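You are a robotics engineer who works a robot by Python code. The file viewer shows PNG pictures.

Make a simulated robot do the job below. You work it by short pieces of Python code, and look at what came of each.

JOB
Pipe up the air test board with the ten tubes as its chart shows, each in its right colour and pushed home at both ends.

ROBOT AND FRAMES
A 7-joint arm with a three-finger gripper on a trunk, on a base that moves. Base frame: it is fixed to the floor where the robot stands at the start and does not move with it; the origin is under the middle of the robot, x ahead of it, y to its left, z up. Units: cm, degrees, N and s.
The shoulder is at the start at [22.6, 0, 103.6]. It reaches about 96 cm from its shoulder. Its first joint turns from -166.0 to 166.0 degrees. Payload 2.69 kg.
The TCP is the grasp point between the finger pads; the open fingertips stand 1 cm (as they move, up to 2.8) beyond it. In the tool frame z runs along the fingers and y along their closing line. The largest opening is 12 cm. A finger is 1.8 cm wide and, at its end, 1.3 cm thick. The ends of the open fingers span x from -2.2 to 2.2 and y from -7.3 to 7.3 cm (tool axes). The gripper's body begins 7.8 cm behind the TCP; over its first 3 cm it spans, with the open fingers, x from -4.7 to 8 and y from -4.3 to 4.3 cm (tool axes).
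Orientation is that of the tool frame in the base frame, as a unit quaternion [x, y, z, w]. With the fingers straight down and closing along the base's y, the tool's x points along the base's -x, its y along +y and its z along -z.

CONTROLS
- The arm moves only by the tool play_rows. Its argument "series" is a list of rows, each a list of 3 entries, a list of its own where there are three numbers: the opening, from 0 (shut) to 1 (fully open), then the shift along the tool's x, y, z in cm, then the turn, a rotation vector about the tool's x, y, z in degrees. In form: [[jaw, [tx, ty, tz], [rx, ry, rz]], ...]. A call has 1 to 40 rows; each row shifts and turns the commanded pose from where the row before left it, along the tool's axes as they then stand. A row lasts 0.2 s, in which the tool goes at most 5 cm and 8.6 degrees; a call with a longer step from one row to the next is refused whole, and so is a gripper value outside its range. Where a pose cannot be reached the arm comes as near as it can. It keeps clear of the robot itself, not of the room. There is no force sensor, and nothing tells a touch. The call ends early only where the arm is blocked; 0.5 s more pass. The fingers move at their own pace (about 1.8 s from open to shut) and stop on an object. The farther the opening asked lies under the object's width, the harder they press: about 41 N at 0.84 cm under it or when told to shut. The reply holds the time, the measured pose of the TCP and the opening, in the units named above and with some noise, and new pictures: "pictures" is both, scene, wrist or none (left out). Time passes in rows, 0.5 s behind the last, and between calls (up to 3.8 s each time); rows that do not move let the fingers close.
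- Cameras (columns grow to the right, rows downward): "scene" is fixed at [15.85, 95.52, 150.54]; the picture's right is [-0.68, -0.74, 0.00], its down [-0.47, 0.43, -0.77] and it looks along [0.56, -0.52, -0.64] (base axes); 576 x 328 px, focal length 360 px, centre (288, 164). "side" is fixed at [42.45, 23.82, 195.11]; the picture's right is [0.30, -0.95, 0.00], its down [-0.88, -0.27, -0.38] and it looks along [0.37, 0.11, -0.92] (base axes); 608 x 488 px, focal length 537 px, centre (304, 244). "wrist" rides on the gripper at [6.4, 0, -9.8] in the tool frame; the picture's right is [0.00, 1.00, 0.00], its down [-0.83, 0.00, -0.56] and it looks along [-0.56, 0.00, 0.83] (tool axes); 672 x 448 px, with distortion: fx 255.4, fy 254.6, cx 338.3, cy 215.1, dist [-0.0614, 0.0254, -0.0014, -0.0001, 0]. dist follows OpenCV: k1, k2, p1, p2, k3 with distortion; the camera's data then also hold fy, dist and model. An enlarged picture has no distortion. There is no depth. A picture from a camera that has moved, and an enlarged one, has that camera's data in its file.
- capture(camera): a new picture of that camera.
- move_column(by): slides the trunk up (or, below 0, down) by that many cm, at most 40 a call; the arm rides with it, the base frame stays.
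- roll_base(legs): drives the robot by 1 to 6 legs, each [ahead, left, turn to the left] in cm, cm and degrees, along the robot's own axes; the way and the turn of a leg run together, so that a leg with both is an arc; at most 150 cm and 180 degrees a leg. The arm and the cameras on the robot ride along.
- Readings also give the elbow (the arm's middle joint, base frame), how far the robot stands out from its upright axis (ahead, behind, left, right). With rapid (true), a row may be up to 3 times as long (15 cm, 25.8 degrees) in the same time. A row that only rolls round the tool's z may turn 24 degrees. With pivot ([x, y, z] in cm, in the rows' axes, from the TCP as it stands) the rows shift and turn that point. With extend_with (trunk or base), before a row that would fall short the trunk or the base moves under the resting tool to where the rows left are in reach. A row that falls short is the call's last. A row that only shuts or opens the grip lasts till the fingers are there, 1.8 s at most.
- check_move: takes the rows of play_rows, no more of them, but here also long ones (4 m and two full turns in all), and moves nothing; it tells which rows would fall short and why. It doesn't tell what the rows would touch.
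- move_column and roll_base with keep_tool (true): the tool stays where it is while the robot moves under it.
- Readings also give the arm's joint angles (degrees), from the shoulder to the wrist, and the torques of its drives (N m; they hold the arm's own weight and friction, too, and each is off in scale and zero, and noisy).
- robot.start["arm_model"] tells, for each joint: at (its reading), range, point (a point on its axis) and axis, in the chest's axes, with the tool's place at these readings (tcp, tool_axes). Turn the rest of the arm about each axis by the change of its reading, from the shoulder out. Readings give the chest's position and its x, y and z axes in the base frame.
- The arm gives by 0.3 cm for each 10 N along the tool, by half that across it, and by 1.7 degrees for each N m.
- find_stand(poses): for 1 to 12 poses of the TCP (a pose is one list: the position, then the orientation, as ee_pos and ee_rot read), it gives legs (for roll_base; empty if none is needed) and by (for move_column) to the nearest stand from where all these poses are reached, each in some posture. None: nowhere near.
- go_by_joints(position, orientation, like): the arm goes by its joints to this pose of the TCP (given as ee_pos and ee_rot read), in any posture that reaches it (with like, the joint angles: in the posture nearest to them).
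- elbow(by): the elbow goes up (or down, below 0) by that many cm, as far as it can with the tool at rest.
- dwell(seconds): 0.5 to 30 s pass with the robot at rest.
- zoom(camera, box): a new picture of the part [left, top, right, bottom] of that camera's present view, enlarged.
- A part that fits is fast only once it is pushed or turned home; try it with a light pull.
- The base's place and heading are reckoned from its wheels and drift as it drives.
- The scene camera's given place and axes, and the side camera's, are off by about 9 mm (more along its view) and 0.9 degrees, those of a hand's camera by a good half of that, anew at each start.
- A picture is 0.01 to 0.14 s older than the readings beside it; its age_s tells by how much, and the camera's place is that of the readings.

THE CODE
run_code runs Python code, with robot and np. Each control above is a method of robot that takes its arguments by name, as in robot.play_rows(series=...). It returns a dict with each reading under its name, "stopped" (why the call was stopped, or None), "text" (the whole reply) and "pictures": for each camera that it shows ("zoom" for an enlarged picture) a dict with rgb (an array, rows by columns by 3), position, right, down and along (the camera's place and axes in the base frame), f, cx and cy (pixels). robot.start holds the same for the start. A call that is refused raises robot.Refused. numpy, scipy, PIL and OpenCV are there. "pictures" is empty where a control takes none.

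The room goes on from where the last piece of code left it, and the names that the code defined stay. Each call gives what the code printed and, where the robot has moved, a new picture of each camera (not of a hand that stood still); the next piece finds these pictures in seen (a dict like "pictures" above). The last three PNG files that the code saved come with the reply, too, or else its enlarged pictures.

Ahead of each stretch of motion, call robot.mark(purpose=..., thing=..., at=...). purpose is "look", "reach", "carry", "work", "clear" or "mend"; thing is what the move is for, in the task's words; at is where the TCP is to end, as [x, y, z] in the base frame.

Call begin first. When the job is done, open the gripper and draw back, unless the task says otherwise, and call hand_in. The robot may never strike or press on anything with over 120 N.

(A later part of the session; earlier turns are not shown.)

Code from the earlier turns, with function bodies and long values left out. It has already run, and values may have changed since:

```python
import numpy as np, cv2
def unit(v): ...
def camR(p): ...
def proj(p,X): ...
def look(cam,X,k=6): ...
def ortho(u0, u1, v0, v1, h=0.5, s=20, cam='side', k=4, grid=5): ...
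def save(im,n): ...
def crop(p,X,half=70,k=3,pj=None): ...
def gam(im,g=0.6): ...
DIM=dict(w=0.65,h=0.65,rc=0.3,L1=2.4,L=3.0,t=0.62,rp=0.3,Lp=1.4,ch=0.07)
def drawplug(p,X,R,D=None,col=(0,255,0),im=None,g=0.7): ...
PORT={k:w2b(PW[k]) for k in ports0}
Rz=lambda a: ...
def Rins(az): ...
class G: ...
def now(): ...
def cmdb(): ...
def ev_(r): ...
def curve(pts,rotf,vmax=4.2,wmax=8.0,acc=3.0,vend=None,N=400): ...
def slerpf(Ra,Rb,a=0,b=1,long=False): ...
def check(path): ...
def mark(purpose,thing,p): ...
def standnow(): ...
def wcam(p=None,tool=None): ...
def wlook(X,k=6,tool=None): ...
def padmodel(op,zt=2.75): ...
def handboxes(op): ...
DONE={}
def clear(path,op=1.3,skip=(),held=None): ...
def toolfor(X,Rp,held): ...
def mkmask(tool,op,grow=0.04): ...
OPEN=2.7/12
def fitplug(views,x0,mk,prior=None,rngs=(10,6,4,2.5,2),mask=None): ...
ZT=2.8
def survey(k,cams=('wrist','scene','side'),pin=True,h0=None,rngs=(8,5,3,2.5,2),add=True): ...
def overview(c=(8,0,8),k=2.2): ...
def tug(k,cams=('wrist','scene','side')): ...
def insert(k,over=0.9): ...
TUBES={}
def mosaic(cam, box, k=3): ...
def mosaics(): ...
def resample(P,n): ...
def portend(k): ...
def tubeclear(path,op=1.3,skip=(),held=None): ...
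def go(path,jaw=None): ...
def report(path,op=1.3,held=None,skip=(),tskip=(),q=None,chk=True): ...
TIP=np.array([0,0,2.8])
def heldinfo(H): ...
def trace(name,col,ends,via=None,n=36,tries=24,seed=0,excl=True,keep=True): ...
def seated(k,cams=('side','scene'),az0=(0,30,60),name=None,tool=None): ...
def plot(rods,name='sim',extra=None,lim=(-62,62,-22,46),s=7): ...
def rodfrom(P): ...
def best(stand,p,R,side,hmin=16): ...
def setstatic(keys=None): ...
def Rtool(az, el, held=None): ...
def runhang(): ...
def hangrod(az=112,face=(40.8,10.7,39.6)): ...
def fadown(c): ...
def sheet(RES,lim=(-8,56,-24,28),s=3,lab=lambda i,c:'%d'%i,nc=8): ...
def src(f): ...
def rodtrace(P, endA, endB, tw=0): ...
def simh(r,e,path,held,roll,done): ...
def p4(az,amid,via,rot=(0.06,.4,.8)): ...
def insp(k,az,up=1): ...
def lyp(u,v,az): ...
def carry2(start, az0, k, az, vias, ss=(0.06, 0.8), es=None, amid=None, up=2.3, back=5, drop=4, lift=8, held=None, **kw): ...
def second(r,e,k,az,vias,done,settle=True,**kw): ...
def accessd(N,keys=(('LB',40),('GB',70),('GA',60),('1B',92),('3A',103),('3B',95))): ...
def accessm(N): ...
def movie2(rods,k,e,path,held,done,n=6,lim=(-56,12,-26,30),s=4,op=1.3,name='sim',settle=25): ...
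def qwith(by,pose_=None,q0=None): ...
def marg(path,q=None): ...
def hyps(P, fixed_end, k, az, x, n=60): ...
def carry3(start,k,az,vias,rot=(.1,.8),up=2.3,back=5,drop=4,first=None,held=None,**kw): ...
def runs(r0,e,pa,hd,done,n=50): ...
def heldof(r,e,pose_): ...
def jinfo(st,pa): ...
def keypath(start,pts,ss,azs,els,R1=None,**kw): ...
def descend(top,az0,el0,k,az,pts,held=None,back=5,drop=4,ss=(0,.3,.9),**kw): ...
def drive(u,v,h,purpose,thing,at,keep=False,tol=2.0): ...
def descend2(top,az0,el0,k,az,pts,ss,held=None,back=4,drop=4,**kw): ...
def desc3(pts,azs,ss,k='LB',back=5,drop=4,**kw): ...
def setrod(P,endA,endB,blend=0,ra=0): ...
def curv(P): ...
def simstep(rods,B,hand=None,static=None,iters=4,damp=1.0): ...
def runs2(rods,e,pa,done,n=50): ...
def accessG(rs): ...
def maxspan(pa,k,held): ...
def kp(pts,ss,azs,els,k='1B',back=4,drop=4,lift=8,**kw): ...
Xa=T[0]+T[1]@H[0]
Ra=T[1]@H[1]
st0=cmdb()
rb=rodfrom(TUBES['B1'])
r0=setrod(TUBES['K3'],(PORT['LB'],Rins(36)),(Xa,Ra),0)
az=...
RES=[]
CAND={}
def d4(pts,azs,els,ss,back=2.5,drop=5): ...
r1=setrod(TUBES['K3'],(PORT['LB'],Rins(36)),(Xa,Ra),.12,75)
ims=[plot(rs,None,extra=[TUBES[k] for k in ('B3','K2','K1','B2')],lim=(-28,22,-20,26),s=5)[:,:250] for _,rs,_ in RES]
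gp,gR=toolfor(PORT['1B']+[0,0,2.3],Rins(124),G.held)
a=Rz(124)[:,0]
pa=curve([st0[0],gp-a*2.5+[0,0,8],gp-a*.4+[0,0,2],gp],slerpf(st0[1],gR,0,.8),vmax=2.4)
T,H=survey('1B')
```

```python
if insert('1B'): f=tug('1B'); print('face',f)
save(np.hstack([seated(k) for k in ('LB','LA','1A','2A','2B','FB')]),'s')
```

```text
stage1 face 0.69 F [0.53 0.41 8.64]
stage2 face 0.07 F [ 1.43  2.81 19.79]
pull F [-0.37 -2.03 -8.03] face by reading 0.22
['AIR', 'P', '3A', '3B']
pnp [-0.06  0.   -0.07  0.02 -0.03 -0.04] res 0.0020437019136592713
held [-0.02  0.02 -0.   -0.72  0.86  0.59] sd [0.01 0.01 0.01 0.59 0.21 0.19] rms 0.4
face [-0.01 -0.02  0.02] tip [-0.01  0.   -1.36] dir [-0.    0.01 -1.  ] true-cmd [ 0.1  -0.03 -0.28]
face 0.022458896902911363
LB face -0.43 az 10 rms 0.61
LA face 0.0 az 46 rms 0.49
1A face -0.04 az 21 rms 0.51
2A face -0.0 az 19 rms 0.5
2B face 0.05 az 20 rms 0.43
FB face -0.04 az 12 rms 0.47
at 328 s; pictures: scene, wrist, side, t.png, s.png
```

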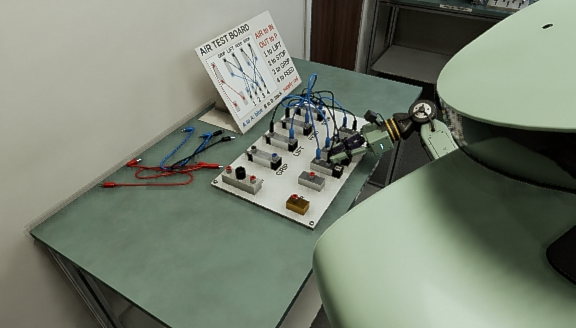

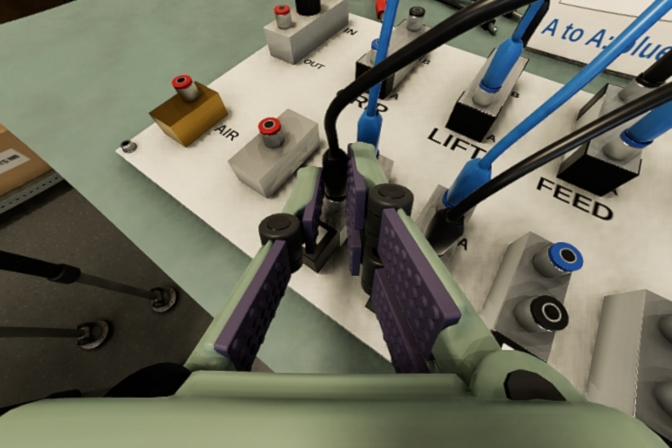

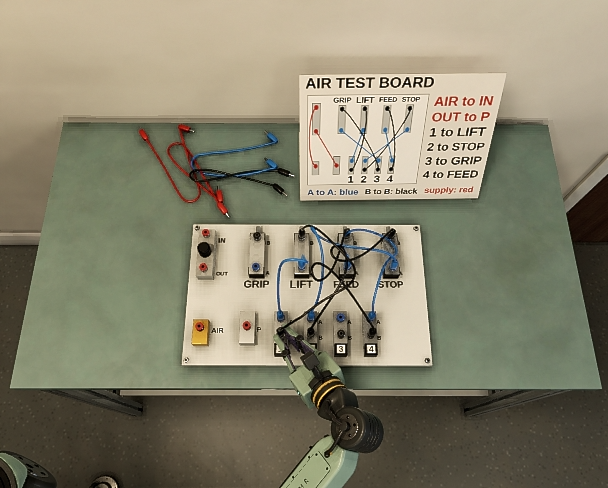

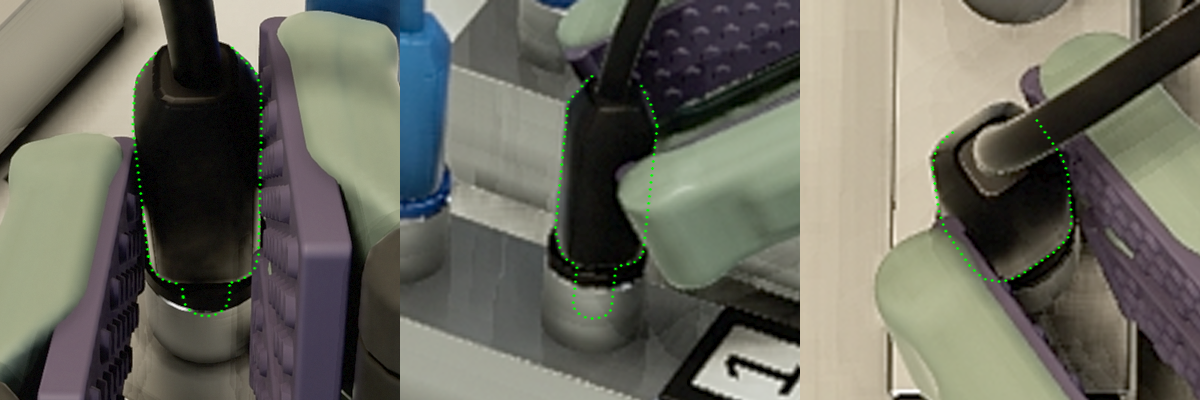

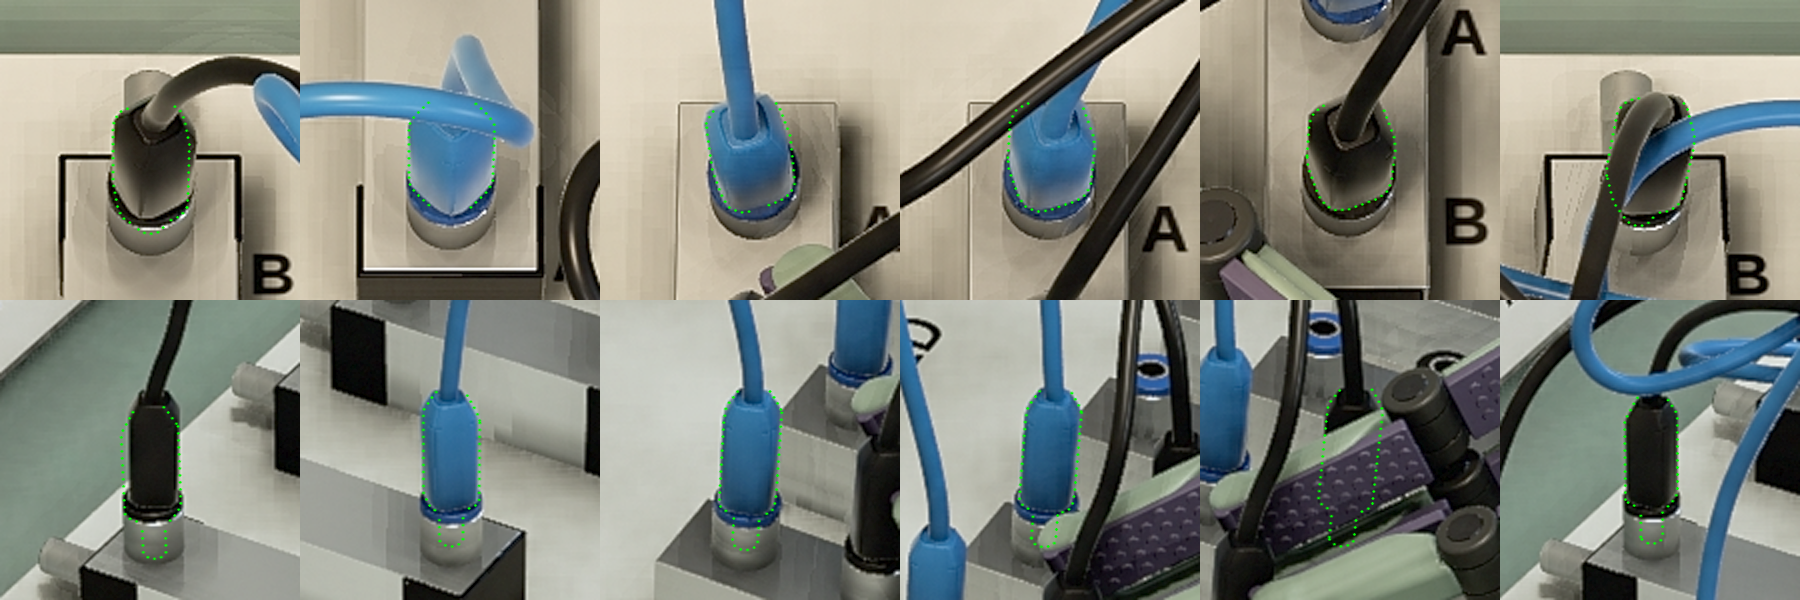

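```python
DONE['1B']='K3b'
def seated2(k,az0=(0,30,60),cams=('side','scene'),tool=None):
    c=PORT[k]+[0,0,1.4]; tool=tool or now(); V=[]
    for q in cams:
        if q=='wrist':
            w=wcam(tool=tool); z=wlook(c,float(np.clip(((c-w['position'])@camR(w))[2]/2.5,2,6)),tool); z['rs']=1.5
        else: z=look(q,c)
        V.append(z)
    G.usepin=False; out=[]
    for a in az0:
        mk=lambda x:(PORT[k]+[0,0,x[0]],ev_(np.r_[x[2:4],0])@Rins(x[1]),DIM)
        x=fitplug(V,[0.0,a,0,0],mk,prior=lambda x:np.r_[x[0]*3,x[2:4]*.1],rngs=(5,3,2),mask=mkmask(tool,G.last['opening'])); out.append((fitplug.rms,x))
    G.usepin=True; r,x=min(out,key=lambda o:o[0]); print(k,'face',round(x[0],2),'az',round(x[1]%90),'tilt',x[2:4].round(1),'rms',round(r,2))
    return np.vstack([drawplug(crop(v,c,75,2),*mk(x)) for v in V])
a=seated2('LB',az0=(36,)); 
mosaics(); P=trace('K3','K',(portend('LB'),portend('1B')),via=[(-0.5,10.5,12),(3,6,17),(8,0,19),(6,-4,18),(0,-8,15),(-5,-10,11)]); print(P.round(0)[::3])
save(ortho(-46,0,14,46,s=30),'o'); save(np.hstack([gam(look('scene',np.array([-23,31,1.]),4)['rgb'],.7),a[:328]]),'o2'); save(gam(look('scene',np.array([-12,32,1.]),6)['rgb'],.7),'o3')
```

```text
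LB face -0.02 az 27 tilt [2.8 1.5] rms 0.46
K3 cost [4.36] top [ 7.83 -3.77 18.3 ]
[[ -1.  11.   9.]
 [ -1.  11.  12.]
 [  1.   9.  15.]
 [  3.   7.  17.]
 [  6.   4.  17.]
 [  8.   1.  17.]
 [  8.  -3.  18.]
 [  6.  -5.  18.]
 [  3.  -7.  17.]
 [ -0.  -9.  16.]
 [ -3. -10.  14.]
 [ -5. -10.  11.]]
at 328 s; pictures: o.png, o2.png, o3.png
```

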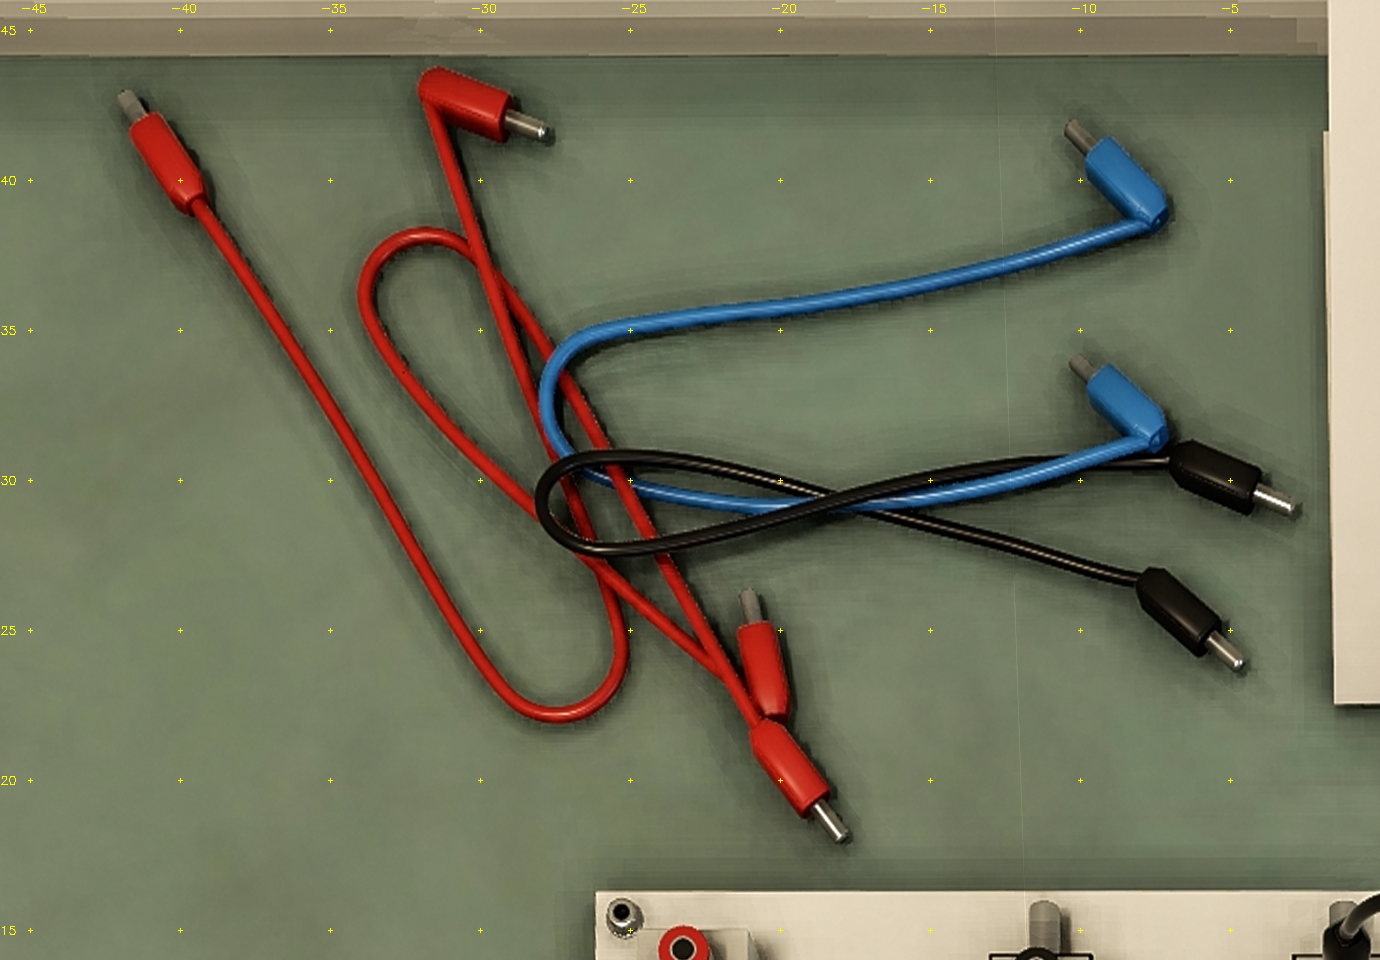

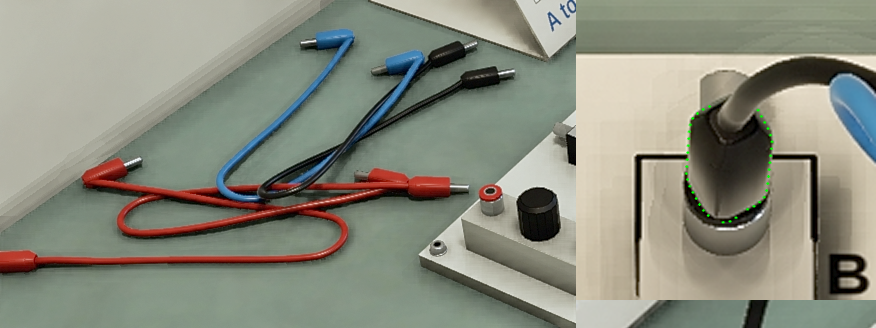

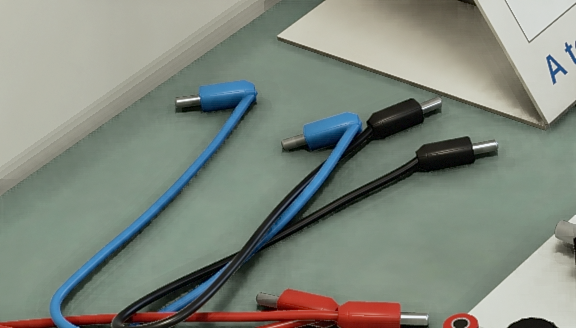

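```python
G.M={'side':mosaic('side',(125,110,305,230),4),'scene':mosaic('scene',(90,115,235,200),5)}
SAVE=dict(TUBES); PT2={}
def tr(nm,col,pts,excl=()):
    pts=np.array(pts,float); TUBES.clear(); TUBES.update({k:PT2[k] for k in excl})
    P=trace(nm,col,((pts[0],unit(pts[1]-pts[0])),(pts[-1],unit(pts[-2]-pts[-1]))),via=list(pts[2:-2]),excl=bool(excl)); PT2[nm]=P; TUBES.clear(); TUBES.update(SAVE); return P
tr('K4','K',[(-7.9,26.7,.6),(-11,27.3,.5),(-16,28.7,.4),(-20,30,.8),(-24,30.6,1.5),(-27,29.8,2.2),(-27.3,28,2.6),(-25.5,26.9,2.6),(-21,27.9,2.2),(-17,29.3,1.6),(-13,30.3,1),(-10,30.6,.6),(-7,30.6,.6)])
tr('B4','B',[(-7.5,38.6,.6),(-11,37.7,.5),(-17,36.3,.5),(-23,35.3,.7),(-27,34,1),(-27.7,32,.9),(-26,30.2,.5),(-21,29,.6),(-16,29,1),(-11,30.2,1.1),(-7.5,31.3,.9)])
tr('R1','R',[(-39.5,39.2,.6),(-37.5,36,.4),(-34,30.5,.3),(-30,24,.3),(-27.5,22.2,.3),(-25.4,24,.3),(-26.3,28,.3),(-28.3,33,.4),(-30,37.5,.8),(-31,40.5,.7),(-31.7,43,.6)])
tr('R2','R',[(-20.7,21.8,.7),(-22.3,24.5,.9),(-25,29.3,1),(-27.5,34,.4),(-30,37.3,.3),(-32,38.1,.3),(-33.8,36,.4),(-32,32.5,.6),(-28,28.6,.8),(-24,25.2,.5),(-22,23.5,.3),(-20.3,22.2,.6)])
for k,P in PT2.items(): print(k,P.round(1)[::2].tolist())
ims=[]
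for cam,v in G.M.items():
    im=gam(v['rgb'],.8).copy()
    for k,P in PT2.items():
        for q in proj(v,P): cv2.circle(im,tuple(q.round().astype(int)),2,(0,255,0) if k[0]=='K' else (255,255,0),-1)
    a=proj(v,np.array([-22,31,1.]))[0].astype(int); im=cv2.copyMakeBorder(im,500,500,500,500,0); ims.append(im[a[1]+500-230:a[1]+500+230,a[0]+500-370:a[0]+500+370])
save(np.hstack(ims),'tb'); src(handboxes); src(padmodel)
```

```text
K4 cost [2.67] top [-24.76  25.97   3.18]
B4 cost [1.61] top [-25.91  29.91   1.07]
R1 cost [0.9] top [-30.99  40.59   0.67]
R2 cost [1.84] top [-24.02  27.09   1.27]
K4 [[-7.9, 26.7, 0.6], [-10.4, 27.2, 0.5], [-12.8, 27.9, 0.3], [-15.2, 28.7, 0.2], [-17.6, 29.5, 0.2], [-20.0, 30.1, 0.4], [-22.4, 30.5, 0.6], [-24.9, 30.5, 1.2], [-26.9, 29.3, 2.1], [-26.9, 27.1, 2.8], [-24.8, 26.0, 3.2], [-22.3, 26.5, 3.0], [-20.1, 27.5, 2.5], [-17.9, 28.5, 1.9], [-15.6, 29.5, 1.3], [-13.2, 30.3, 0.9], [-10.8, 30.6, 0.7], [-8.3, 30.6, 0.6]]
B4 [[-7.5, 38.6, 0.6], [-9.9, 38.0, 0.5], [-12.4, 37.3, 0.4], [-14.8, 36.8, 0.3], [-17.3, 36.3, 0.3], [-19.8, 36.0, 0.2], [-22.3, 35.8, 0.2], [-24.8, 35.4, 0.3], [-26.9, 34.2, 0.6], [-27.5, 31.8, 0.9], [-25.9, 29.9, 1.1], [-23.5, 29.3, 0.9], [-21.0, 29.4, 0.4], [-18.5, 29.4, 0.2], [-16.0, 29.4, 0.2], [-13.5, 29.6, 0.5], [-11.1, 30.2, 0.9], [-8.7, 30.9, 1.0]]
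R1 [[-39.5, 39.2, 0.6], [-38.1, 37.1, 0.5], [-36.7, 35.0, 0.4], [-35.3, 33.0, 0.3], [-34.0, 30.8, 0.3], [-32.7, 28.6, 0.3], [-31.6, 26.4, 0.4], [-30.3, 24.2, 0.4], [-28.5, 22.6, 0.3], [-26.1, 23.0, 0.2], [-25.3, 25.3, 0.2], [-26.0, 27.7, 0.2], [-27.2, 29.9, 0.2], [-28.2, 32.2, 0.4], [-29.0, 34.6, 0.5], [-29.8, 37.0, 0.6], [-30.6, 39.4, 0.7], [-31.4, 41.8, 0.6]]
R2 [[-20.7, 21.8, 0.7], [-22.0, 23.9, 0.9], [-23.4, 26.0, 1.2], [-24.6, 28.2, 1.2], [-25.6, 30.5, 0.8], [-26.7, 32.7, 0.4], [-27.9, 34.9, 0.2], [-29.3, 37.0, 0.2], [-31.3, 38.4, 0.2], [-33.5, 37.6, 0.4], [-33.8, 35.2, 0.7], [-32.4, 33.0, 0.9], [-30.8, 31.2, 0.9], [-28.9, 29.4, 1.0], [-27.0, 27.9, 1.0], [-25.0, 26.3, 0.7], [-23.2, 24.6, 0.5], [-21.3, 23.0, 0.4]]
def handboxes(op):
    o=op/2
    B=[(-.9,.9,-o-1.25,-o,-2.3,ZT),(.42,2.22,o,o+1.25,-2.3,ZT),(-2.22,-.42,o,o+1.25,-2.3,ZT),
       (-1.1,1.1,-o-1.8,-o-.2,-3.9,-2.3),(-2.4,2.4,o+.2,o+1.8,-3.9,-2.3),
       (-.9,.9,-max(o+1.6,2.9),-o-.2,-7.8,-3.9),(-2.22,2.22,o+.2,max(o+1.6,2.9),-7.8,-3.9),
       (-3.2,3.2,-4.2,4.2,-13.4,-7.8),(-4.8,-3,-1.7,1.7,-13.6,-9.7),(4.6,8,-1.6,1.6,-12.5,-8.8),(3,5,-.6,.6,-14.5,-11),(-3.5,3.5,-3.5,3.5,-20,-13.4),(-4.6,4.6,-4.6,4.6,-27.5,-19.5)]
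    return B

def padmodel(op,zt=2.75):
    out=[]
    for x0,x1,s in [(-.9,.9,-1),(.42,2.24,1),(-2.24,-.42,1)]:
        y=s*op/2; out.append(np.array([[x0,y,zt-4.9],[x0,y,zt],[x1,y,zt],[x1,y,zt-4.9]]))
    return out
at 328 s; pictures: tb.png
```

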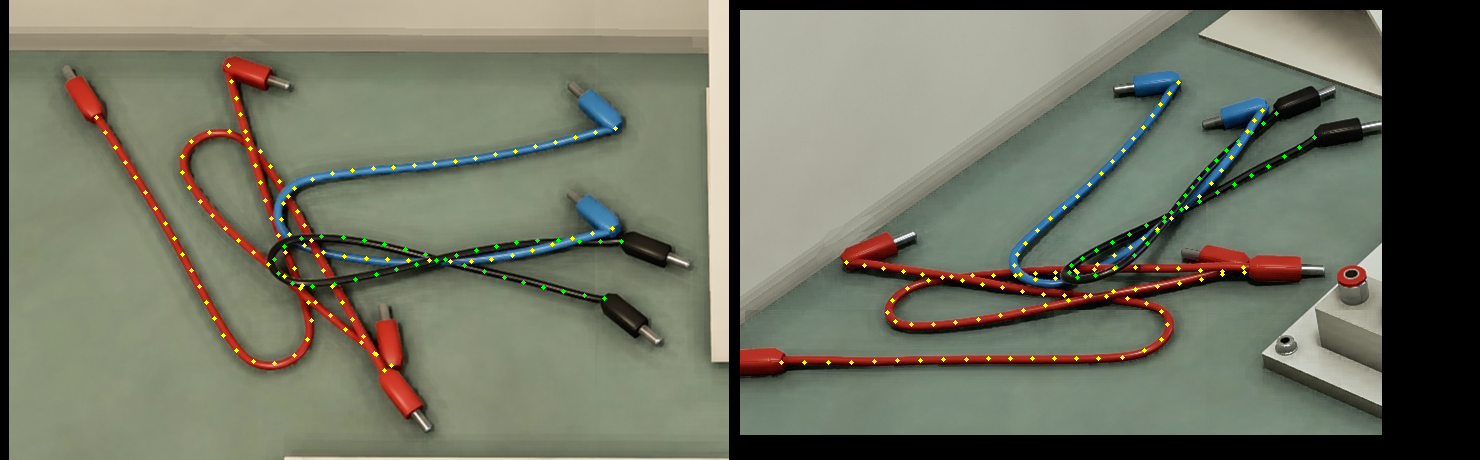

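```python
def standof(sh,h): return np.array([sh[0]-22.6*np.cos(np.radians(h)),sh[1]-22.6*np.sin(np.radians(h)),h,0])
def tp(p,az,el): return np.array(p,float),Rtool(az,el)
TK={'K4grip':tp((-22,26.6,5),22,85),'K4top':tp((-25,32,28),48,62),'K4lay':tp((-54,2,4),70,80),'B4a245':lyp(-6.2,41.3,245),'B4a235':lyp(-5.8,41,235),'B4top':tp((-22,30,46),90,28),'GA75':insp('GA',75),'GA50':insp('GA',50),'GA20':insp('GA',20),'GB30':insp('GB',30),'3A':insp('3A',103),'W':lyp(-38,3,0),'K4pick':lyp(-48,24,250)}
print(' '*20,' '.join('%7s'%k for k in TK))
for sh,h in [((-47,-40),62),((-39,-34),70),((-42,-34),70),((-36,-33),70),((-39,-33),75),((-44,-33),72),((-50,-42),62)]:
    st=standof(sh,h); print('%-20s'%str(st[:3].round(0)),' '.join('%7d'%best(st,*t,1) for t in TK.values()))
```

```text
K4grip   K4top   K4lay  B4a245  B4a235   B4top    GA75    GA50    GA20    GB30      3A       W  K4pick
[-58. -60.  62.]          15      10      21     -99     -99      25      16      10      15      19      26      27      27
[-47. -55.  70.]          23      14      16      20      21      27       0      -5       6      12      27      22      27
[-50. -55.  70.]          23      14      14      14      14      28       3      -2       7      14      26      24      27
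[-44. -54.  70.]          23      12      17      27      27      27      -5      -9       3       9      27      18      25
[-45. -55.  75.]          23      13      14      22      26      27      -1      -7       4      10      27      20      26
[-51. -54.  72.]          24      14      11      12      15      28       5      -1       6      13      26      24      27
[-61. -62.  62.]         -99     -99      24     -99     -99      22      23      12      19      19      26      27      27
at 328 s; pictures: none, as the robot has not moved
```

```python
import inspect, time
names=[n for n,v in list(globals().items()) if callable(v) and getattr(v,'__module__',None) in (None,'__main__','builtins') or (callable(v) and hasattr(v,'__code__') and v.__globals__ is globals())]
out=[]
for n in names:
    v=globals()[n]
    if hasattr(v,'__code__'):
        try: out.append(n+str(inspect.signature(v)))
        except Exception as e: out.append(n)
print('\n'.join(out))
```

```text
zm(name, cam, box)
unit(v)
camR(p)
pix2n(p, uv)
n2pix(p, n)
ray(p, uv)
tri(rays)
onz(r, z)
proj(p, X)
zat(cam, uv, k=6)
circ(X, r, n=(0, 0, 1))
samp(g, uv)
ringfit(p, X, search=40, r=0.385, pj=None, n=(0, 0, 1))
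nodist(p)
tl(k, cam, g)
grp(k)
unpack(x)
w2b(X)
b2w(X)
withpose(p, pos, R)
fixed(cam, p=None)
look(cam, X, k=6)
ortho(u0, u1, v0, v1, h=0.5, s=20, cam='side', k=4, grid=5)
save(im, n)
pose(r)
ony(p, uv, y, wc)
crop(p, X, half=70, k=3, pj=None)
gam(im, g=0.6)
section(w, h, rc, n=4)
plugpts(D=None)
inhull(h, uv, m=0)
contour(p, X, R, D=None, step=4)
feat(p)
match(p, o, rng)
fitplug(views, x0, mk, prior=None, rngs=(10, 6, 4, 2.5, 2), mask=None)
drawplug(p, X, R, D=None, col=(0, 255, 0), im=None, g=0.7)
Rypr(y, p=0, r=0)
mk(x)
lying(X, y, views=None, free=False, r=0, pt=0, cams=('side', 'scene'), rngs=(10, 6, 4, 2.5, 2))
rod(a, t)
fk(q)
jac(q)
Rz(a)
Ry(a)
Rx(a)
zyz(M)
ik(p, R, psi=array([-180., -175., -170., -165., -160., -155., -150., -145., -140., -135., -130., -125., -120., -115., -110., -105., -100.,  -95.,  -90.,  -85.,  -80.,
        -75.,  -70.,  -65.,  -60.,  -55.,  -50.,  -45.,  -40.,  -35.,  -30.,  -25.,  -20.,  -15.,  -10.,   -5.,    0.,    5.,   10.,   15.,   20.,   25.,
         30.,   35.,   40.,   45.,   50.,   55.,   60.,   65.,   70.,   75.,   80.,   85.,   90.,   95.,  100.,  105.,  110.,  115.,  120.,  125.,  130.,
        135.,  140.,  145.,  150.,  155.,  160.,  165.,  170.,  175.]))
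margin(Q)
chestT(stand)
toch(stand, p, R)
grip(alpha=28.0, L=1.85, c=0.0)
pickpose(x, alpha=28.0, L=1.85, c=0.0)
Rins(az)
inspose(k, az, up=0, alpha=28.0)
best(stand, p, R, side, hmin=16)
o2b(p, R, corr=None)
b2o(p, R)
now()
cmdb()
chest()
rv(R)
ev_(r)
sstep(s, a, b)
curve(pts, rotf, vmax=4.2, wmax=8.0, acc=3.0, vend=None, N=400)
slerpf(Ra, Rb, a=0, b=1, long=False)
line(p, R=None, vmax=2.0, start=None, acc=2.0)
torows(path, jaw)
status()
play(path, jaw=None, quiet=False, **kw)
check(path)
mark(purpose, thing, p)
standnow()
legto(u, v, h)
wcam(p=None, tool=None)
wlook(X, k=6, tool=None)
toolread(pics)
seeports(keys=None, tol=1.0, minsc=6.0, show=False, add=True, verbose=True)
calib(sp=0.04, sr=0.06, verbose=True, last=None)
plugobs(x, k=None, rngs=(14, 8, 4, 2.5, 2), mask=None)
tp(p, az, el)
padmodel(op, zt=2.75)
drawpads(p, im=None, tool=None, op=None, zt=2.75, g=0.6)
bias()
box(x0, x1, y0, y1, z0, z1)
drawbox(im, p, B, col=(255, 255, 0))
boxpts(x0, x1, y0, y1, z0, z1, s=0.9)
handboxes(op)
handpts(op)
sdbox(P, b)
envd(P, skip=())
clear(path, op=1.3, skip=(), held=None)
nomheld(alpha=28.0, L=1.85)
toolfor(X, Rp, held)
handhit(p, uv, tool, op, grow=0.04)
mkmask(tool, op, grow=0.04)
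viewtool()
pnp(v, tool, sp=0.06, sr=0.1)
fitheld(tool, cams=('wrist', 'scene', 'side'), h0=None, rngs=(8, 5, 3, 2.5, 2), wp=1.0, name='t')
alignpose(T, H, k, up)
ascmd(T, tg)
after(k, pin=False)
force(tau0, r=None)
_mk0(tool, op, grow=0.04)
guess(cam, uvtip, uvrear, h=0.65, p=None)
fitlying(X, y, cams=('side', 'scene', 'wrist'), free=False, r=0, pt=0, tool=None, rngs=(10, 6, 4, 2.5, 2), name='t', zw=1)
hoverof(hp, hR)
release(k)
settle()
grasp(x, alpha=28.0, L=1.85, c=-0.07, jaw=0.04583333333333334, dry=False)
survey(k, cams=('wrist', 'scene', 'side'), pin=True, h0=None, rngs=(8, 5, 3, 2.5, 2), add=True)
overview(c=(8, 0, 8), k=2.2)
insert(k, over=0.9)
tug(k, cams=('wrist', 'scene', 'side'))
mosaic(cam, box, k=3)
mosaics()
colmask(p, col)
dmap(p, col, others=())
resample(P, n)
relax(P, ends, views, iters=(30, 15, 8, 4), wb=0.25)
portend(k)
plugend(x)
trace(name, col, ends, via=None, n=36, tries=24, seed=0, excl=True, keep=True)
showtubes(c=(0, 2, 8), half=(330, 260), name='tb', draw=True, zoom=1)
pt3(a, b)
along(a, poly)
_relax(P, ends, views, iters=(30, 15, 8, 4), wb=1.2)
tubeclear(path, op=1.3, skip=(), held=None)
simarm(path, q=None, par=None)
armpts(q)
report(path, op=1.3, held=None, skip=(), tskip=(), q=None, chk=True)
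swivel(q)
oldpath(t0, t1, kind)
simarm_ps(path, q=None, ps=69)
er(par)
go(path, jaw=None)
elbow(by)
tipcurve(a, mids, b, rotf, **kw)
heldinfo(H)
seated(k, cams=('side', 'scene'), az0=(0, 30, 60), name=None, tool=None)
rexp(v)
rlog(R)
skew(v)
boxsd(P, B)
segdist(a, u, b, v)
simstep(rods, B, hand=None, static=None, iters=4, damp=1.0)
envboxes(done)
rodflat(xa)
simcarry(rods, k, e, path, held, done=(), step=0.22, settle=25, hand=True)
xof(r, e)
down(path, d=2.2)
runcase(i)
moveplug(rods, k, e, X, Rp, done=(), free=False, lift=0)
plot(rods, name='sim', extra=None, lim=(-62, 62, -22, 46), s=7)
conv(r)
rodfrom(P)
from2(views, tips, rears)
rodpile(xa, xb, P)
pickscore(x, own=None, alpha=28.0)
carrypath(start, k, az, lift=10, via=(), rot=(0.08, 0.8), long=False, back=4, held=None, up=2.3, drop=4, **kw)
fixedrods(keys)
rotvia(keys)
yawpitch(R0, R1, dyaw, ys=(0.08, 0.8), ps=(0.08, 0.8))
movie(rods, k, e, path, held, done, n=6, lim=(-40, 50, -35, 25), s=4)
setstatic(keys=None)
hangstate(nm, e, top, az)
faroute(c)
dpmargin(stand, path, side=1, flip=False, hmin=16, ps=array([-10.,  -4.,   2.,   8.,  14.,  20.,  26.,  32.,  38.,  44.,  50.,  56.,  62.,  68.,  74.,  80.,  86.,  92.,  98., 104., 110., 116., 122., 128., 134.,
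       140.]), ret=False)
fapath(start, y, held=None, **kw)
Rtool(az, el, held=None)
keyrot(R0, R1, ss, azs, els)
obj(y)
drive(u, v, h, purpose, thing, at, keep=False, tol=2.0)
retime(path, start=None, vmax=4.6, wmax=8.2, acc=3.0)
runhang()
hangrod(az=112, face=(40.8, 10.7, 39.6))
fadown(c)
sheet(RES, lim=(-8, 56, -24, 28), s=3, lab=<function <lambda> at 0x7f22638156c0>, nc=8)
src(f)
rodtrace(P, endA, endB, tw=0)
simh(r, e, path, held, roll, done)
p4(az, amid, via, rot=(0.06, 0.4, 0.8))
insp(k, az, up=1)
lyp(u, v, az)
carry2(start, az0, k, az, vias, ss=(0.06, 0.8), es=None, amid=None, up=2.3, back=5, drop=4, lift=8, held=None, **kw)
second(r, e, k, az, vias, done, settle=True, **kw)
accessd(N, keys=(('LB', 40), ('GB', 70), ('GA', 60), ('1B', 92), ('3A', 103), ('3B', 95)))
accessm(N)
movie2(rods, k, e, path, held, done, n=6, lim=(-56, 12, -26, 30), s=4, op=1.3, name='sim', settle=25)
qwith(by, pose_=None, q0=None)
marg(path, q=None)
hyps(P, fixed_end, k, az, x, n=60)
carry3(start, k, az, vias, rot=(0.1, 0.8), up=2.3, back=5, drop=4, first=None, held=None, **kw)
runs(r0, e, pa, hd, done, n=50)
heldof(r, e, pose_)
jinfo(st, pa)
keypath(start, pts, ss, azs, els, R1=None, **kw)
descend(top, az0, el0, k, az, pts, held=None, back=5, drop=4, ss=(0, 0.3, 0.9), **kw)
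descend2(top, az0, el0, k, az, pts, ss, held=None, back=4, drop=4, **kw)
desc3(pts, azs, ss, k='LB', back=5, drop=4, **kw)
setrod(P, endA, endB, blend=0, ra=0)
curv(P)
_simstep0(rods, B, hand=None, static=None, iters=4, damp=1.0)
runs2(rods, e, pa, done, n=50)
accessG(rs)
maxspan(pa, k, held)
kp(pts, ss, azs, els, k='1B', back=4, drop=4, lift=8, **kw)
d4(pts, azs, els, ss, back=2.5, drop=5)
seated2(k, az0=(0, 30, 60), cams=('side', 'scene'), tool=None)
tr(nm, col, pts, excl=())
standof(sh, h)
at 328 s; pictures: none, as the robot has not moved
```

```python
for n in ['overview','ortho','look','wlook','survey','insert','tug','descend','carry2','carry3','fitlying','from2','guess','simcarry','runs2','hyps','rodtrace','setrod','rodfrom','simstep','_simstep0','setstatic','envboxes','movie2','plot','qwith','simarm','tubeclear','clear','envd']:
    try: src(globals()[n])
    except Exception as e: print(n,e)
save(ortho(-62,10,8,48,s=16),'o1')
overview(c=(-12,10,5))
```

```text
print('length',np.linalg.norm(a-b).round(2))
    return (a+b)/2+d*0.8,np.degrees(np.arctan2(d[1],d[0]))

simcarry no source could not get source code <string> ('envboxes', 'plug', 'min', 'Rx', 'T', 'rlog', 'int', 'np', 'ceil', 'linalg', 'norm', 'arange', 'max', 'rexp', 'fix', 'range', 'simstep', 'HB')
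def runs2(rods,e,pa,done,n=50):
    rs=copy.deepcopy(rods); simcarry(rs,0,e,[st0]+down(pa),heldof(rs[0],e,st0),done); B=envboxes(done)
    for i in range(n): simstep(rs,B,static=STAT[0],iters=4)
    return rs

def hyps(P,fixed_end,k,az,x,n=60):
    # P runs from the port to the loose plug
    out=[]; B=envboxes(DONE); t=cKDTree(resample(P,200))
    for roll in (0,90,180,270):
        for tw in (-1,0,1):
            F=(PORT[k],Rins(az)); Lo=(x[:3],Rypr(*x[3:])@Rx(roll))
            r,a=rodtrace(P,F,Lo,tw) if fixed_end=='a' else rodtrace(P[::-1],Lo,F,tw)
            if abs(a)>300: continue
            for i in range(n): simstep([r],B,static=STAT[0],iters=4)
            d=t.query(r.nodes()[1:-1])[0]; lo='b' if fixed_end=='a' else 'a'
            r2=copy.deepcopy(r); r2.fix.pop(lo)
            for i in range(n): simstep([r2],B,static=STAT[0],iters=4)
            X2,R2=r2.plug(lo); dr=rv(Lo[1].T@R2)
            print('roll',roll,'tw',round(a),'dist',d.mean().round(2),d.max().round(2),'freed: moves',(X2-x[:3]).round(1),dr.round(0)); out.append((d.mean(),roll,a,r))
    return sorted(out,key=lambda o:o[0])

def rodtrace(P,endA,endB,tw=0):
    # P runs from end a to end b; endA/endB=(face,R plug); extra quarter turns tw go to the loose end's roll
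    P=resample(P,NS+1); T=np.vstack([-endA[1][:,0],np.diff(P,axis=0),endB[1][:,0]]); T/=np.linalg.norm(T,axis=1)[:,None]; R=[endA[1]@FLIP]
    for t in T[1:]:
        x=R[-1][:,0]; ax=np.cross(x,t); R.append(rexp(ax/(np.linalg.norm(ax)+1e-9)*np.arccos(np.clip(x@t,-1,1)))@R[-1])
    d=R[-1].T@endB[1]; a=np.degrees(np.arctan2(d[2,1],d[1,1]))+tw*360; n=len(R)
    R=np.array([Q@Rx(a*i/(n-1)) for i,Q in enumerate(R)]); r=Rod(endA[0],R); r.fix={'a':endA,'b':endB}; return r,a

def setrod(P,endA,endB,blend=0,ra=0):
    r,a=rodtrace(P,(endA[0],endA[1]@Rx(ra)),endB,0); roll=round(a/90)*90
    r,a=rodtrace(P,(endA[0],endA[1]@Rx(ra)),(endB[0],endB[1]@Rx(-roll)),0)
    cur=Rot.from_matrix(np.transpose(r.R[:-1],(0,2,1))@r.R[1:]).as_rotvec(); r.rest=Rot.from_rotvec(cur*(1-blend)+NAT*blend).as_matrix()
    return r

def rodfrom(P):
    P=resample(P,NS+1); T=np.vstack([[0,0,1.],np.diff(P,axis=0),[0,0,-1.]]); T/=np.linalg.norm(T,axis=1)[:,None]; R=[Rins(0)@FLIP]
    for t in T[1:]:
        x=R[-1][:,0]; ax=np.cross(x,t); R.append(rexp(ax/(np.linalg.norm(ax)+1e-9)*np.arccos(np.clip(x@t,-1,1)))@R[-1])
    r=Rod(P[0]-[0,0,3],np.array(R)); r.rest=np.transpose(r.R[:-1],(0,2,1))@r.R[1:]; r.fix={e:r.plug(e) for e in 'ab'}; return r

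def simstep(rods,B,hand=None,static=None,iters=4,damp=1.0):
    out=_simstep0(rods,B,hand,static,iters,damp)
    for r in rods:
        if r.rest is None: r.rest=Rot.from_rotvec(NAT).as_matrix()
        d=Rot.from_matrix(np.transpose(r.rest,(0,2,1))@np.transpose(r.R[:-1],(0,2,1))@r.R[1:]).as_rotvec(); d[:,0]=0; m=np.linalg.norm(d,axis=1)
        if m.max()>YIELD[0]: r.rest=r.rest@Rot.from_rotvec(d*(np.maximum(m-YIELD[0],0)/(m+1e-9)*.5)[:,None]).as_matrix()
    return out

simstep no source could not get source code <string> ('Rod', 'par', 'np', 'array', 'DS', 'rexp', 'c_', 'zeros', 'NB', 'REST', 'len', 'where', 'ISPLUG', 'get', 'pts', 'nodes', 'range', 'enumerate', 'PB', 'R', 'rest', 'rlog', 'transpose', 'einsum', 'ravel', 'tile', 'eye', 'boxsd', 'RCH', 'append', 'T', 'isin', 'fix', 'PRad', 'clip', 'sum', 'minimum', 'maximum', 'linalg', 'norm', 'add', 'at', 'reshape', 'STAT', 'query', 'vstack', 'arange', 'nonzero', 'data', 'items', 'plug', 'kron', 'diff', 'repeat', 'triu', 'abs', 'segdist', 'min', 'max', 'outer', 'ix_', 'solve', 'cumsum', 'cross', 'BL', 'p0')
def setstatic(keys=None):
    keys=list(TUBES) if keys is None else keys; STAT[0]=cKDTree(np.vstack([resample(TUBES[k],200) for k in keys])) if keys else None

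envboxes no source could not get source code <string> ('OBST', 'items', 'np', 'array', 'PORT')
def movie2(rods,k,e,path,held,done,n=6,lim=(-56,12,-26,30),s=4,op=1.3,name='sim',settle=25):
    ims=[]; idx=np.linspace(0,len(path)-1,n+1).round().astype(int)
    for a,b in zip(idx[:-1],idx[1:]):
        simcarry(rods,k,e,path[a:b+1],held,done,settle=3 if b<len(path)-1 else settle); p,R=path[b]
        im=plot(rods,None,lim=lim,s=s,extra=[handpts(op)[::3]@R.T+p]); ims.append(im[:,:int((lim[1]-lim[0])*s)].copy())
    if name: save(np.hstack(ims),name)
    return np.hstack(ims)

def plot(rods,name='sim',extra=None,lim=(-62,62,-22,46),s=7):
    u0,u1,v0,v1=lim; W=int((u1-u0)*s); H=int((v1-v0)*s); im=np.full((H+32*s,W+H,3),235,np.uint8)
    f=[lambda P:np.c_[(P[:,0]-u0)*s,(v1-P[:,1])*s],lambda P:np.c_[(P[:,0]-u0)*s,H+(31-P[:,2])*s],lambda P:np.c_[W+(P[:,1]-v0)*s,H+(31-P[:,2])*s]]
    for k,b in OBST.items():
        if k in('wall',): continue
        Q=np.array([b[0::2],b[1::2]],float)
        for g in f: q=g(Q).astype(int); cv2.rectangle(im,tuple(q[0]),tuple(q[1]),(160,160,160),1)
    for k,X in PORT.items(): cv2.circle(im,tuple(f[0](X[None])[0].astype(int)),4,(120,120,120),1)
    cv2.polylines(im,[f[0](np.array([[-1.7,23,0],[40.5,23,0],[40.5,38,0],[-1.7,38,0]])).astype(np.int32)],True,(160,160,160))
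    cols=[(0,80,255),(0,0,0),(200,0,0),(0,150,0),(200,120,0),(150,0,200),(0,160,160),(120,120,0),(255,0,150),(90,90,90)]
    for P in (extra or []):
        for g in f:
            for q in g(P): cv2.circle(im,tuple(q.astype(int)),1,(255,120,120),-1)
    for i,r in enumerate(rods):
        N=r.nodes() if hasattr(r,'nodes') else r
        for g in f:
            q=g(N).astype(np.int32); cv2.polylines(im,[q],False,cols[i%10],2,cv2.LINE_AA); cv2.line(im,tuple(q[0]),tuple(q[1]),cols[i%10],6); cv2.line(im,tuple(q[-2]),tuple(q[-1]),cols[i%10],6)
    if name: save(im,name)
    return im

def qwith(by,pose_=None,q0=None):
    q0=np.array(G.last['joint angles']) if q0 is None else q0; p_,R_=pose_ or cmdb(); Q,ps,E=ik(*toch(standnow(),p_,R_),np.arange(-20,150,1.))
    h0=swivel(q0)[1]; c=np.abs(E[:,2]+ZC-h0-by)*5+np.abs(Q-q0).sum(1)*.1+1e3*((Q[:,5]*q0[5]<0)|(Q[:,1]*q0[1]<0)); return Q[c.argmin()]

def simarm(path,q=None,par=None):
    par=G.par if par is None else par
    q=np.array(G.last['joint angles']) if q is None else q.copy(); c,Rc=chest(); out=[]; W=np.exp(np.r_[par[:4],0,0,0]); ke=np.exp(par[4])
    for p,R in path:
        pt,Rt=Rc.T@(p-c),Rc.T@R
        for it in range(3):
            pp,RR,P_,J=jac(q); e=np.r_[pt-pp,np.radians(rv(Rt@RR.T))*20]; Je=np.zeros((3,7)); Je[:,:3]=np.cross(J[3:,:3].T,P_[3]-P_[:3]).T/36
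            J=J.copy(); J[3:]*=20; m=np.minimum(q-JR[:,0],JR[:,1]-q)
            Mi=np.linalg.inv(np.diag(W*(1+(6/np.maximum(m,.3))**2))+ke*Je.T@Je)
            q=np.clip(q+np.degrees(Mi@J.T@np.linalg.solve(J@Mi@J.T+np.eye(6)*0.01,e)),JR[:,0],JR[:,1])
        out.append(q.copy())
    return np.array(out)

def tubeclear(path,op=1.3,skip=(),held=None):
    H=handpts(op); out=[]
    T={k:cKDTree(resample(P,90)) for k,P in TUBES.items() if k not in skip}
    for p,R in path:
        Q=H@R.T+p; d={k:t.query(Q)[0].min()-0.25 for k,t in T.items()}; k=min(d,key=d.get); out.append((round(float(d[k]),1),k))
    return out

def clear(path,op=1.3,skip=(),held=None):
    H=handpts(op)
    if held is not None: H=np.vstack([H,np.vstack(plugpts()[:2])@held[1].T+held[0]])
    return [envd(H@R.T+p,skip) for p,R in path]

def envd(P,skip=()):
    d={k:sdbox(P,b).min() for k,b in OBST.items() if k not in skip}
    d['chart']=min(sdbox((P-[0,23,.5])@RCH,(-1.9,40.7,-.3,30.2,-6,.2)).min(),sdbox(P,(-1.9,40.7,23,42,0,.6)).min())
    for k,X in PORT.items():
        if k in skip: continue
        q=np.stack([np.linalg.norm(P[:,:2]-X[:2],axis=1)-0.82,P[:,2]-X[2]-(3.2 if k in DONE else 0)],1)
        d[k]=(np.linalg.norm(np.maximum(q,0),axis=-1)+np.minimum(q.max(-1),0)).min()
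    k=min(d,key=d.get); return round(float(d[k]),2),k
at 328 s; pictures: o1.png, v1.png, v2.png
```

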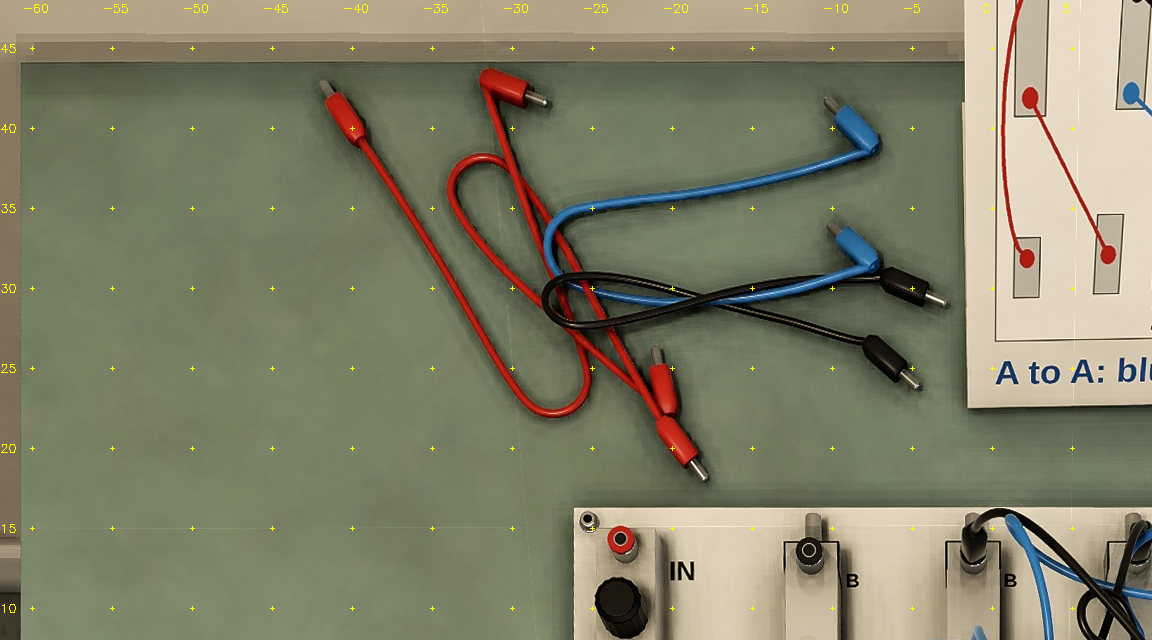

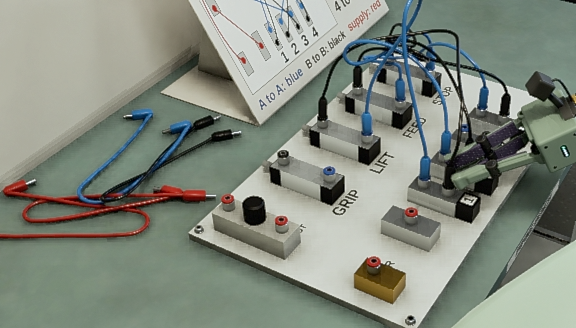

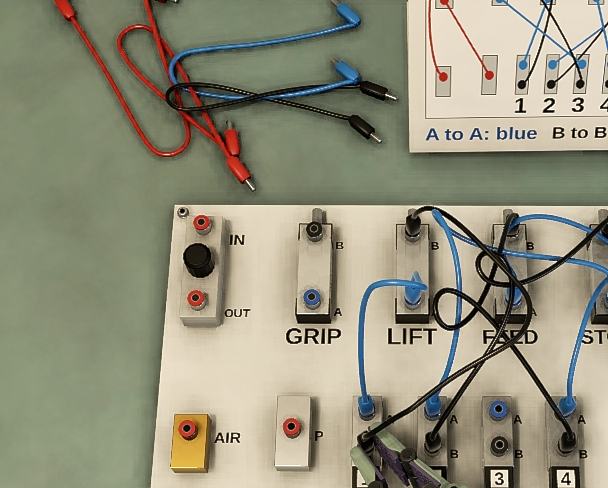

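```python
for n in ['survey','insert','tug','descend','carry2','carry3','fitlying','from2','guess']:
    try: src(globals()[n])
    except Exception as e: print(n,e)
print(standnow(), now()[0], G.jaw*12, OPEN*12, TIP, ZT)
print({k:len(v) for k,v in PT2.items()})
print(np.round(resample(PT2['K4'],30),1))
```

```text
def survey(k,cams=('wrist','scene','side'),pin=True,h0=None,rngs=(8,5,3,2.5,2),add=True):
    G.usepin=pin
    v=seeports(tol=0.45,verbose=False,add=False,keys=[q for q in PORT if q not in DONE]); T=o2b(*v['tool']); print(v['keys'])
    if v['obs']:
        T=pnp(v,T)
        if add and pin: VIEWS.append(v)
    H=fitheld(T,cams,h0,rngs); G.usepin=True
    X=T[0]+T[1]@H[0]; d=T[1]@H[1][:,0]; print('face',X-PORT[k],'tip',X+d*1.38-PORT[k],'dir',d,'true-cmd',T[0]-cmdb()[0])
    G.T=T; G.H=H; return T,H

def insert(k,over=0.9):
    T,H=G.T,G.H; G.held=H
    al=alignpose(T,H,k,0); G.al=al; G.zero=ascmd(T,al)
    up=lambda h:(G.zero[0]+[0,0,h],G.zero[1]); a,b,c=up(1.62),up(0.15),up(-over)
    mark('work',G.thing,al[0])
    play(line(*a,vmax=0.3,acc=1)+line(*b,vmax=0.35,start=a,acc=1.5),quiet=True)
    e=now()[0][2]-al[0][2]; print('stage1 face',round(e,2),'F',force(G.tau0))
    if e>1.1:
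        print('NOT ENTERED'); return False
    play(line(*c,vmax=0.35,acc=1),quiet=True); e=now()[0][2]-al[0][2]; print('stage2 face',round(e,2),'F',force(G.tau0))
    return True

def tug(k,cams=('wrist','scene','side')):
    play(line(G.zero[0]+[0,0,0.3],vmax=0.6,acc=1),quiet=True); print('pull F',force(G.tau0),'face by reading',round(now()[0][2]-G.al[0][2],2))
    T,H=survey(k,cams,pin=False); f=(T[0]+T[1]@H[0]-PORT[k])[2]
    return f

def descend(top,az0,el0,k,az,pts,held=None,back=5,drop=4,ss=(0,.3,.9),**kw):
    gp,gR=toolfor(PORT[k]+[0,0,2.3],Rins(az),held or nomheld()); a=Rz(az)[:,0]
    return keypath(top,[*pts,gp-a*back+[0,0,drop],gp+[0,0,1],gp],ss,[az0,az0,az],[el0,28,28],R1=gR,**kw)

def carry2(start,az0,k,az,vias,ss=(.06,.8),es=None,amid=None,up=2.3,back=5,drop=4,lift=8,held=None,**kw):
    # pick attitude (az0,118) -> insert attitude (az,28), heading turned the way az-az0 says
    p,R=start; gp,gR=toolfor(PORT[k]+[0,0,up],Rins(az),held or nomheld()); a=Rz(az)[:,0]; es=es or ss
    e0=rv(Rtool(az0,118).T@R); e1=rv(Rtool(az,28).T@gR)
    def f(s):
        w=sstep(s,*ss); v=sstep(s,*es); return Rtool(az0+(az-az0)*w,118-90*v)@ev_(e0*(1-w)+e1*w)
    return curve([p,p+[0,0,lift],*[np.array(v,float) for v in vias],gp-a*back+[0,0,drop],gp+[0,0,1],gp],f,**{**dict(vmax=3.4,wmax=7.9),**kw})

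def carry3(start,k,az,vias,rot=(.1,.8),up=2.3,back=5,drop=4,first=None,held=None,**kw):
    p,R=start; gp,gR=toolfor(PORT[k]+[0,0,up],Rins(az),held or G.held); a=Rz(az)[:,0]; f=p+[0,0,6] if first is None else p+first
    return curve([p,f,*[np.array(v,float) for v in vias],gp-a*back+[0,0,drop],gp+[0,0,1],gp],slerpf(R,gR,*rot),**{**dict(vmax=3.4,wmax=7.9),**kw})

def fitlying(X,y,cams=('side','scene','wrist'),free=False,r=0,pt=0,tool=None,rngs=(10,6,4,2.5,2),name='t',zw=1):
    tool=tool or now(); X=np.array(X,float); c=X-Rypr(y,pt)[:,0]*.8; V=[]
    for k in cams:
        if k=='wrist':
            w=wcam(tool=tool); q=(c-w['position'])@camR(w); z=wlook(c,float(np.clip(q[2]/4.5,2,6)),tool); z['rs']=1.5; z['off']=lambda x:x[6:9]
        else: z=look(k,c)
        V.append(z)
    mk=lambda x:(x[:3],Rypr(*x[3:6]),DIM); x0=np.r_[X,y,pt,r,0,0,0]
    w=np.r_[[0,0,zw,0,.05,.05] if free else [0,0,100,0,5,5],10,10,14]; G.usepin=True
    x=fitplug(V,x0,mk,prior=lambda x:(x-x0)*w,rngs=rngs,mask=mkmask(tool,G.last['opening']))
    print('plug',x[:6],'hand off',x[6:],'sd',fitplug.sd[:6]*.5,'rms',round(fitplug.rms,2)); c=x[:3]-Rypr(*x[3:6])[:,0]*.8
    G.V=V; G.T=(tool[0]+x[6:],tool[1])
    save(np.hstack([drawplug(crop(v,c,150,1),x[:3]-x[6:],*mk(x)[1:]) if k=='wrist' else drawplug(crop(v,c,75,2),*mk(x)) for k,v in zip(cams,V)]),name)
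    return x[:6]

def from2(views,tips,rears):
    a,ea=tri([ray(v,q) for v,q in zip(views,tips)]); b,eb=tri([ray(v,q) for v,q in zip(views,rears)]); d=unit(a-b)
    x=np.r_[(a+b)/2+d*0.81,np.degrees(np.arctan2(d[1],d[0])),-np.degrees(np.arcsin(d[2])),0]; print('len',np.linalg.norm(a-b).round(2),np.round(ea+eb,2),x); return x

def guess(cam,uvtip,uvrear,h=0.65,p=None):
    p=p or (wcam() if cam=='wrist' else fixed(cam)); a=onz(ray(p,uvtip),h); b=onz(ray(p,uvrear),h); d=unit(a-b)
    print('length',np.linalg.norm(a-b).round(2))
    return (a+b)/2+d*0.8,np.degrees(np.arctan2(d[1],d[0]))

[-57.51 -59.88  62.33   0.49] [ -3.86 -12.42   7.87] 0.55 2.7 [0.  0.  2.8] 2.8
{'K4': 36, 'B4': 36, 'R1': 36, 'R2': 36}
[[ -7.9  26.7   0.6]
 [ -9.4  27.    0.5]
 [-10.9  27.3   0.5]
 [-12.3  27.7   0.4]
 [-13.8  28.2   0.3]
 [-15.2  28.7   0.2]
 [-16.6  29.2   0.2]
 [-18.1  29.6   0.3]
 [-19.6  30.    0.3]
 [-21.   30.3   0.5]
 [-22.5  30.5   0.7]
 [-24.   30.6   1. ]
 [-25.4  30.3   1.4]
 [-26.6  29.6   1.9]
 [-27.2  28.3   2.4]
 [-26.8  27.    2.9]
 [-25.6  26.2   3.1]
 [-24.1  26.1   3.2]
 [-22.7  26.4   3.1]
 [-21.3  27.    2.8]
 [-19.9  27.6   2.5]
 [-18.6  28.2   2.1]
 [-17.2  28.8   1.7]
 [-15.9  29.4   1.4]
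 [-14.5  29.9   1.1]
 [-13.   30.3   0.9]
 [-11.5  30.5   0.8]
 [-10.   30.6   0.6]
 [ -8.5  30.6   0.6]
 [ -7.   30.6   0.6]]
at 328 s; pictures: none, as the robot has not moved
```

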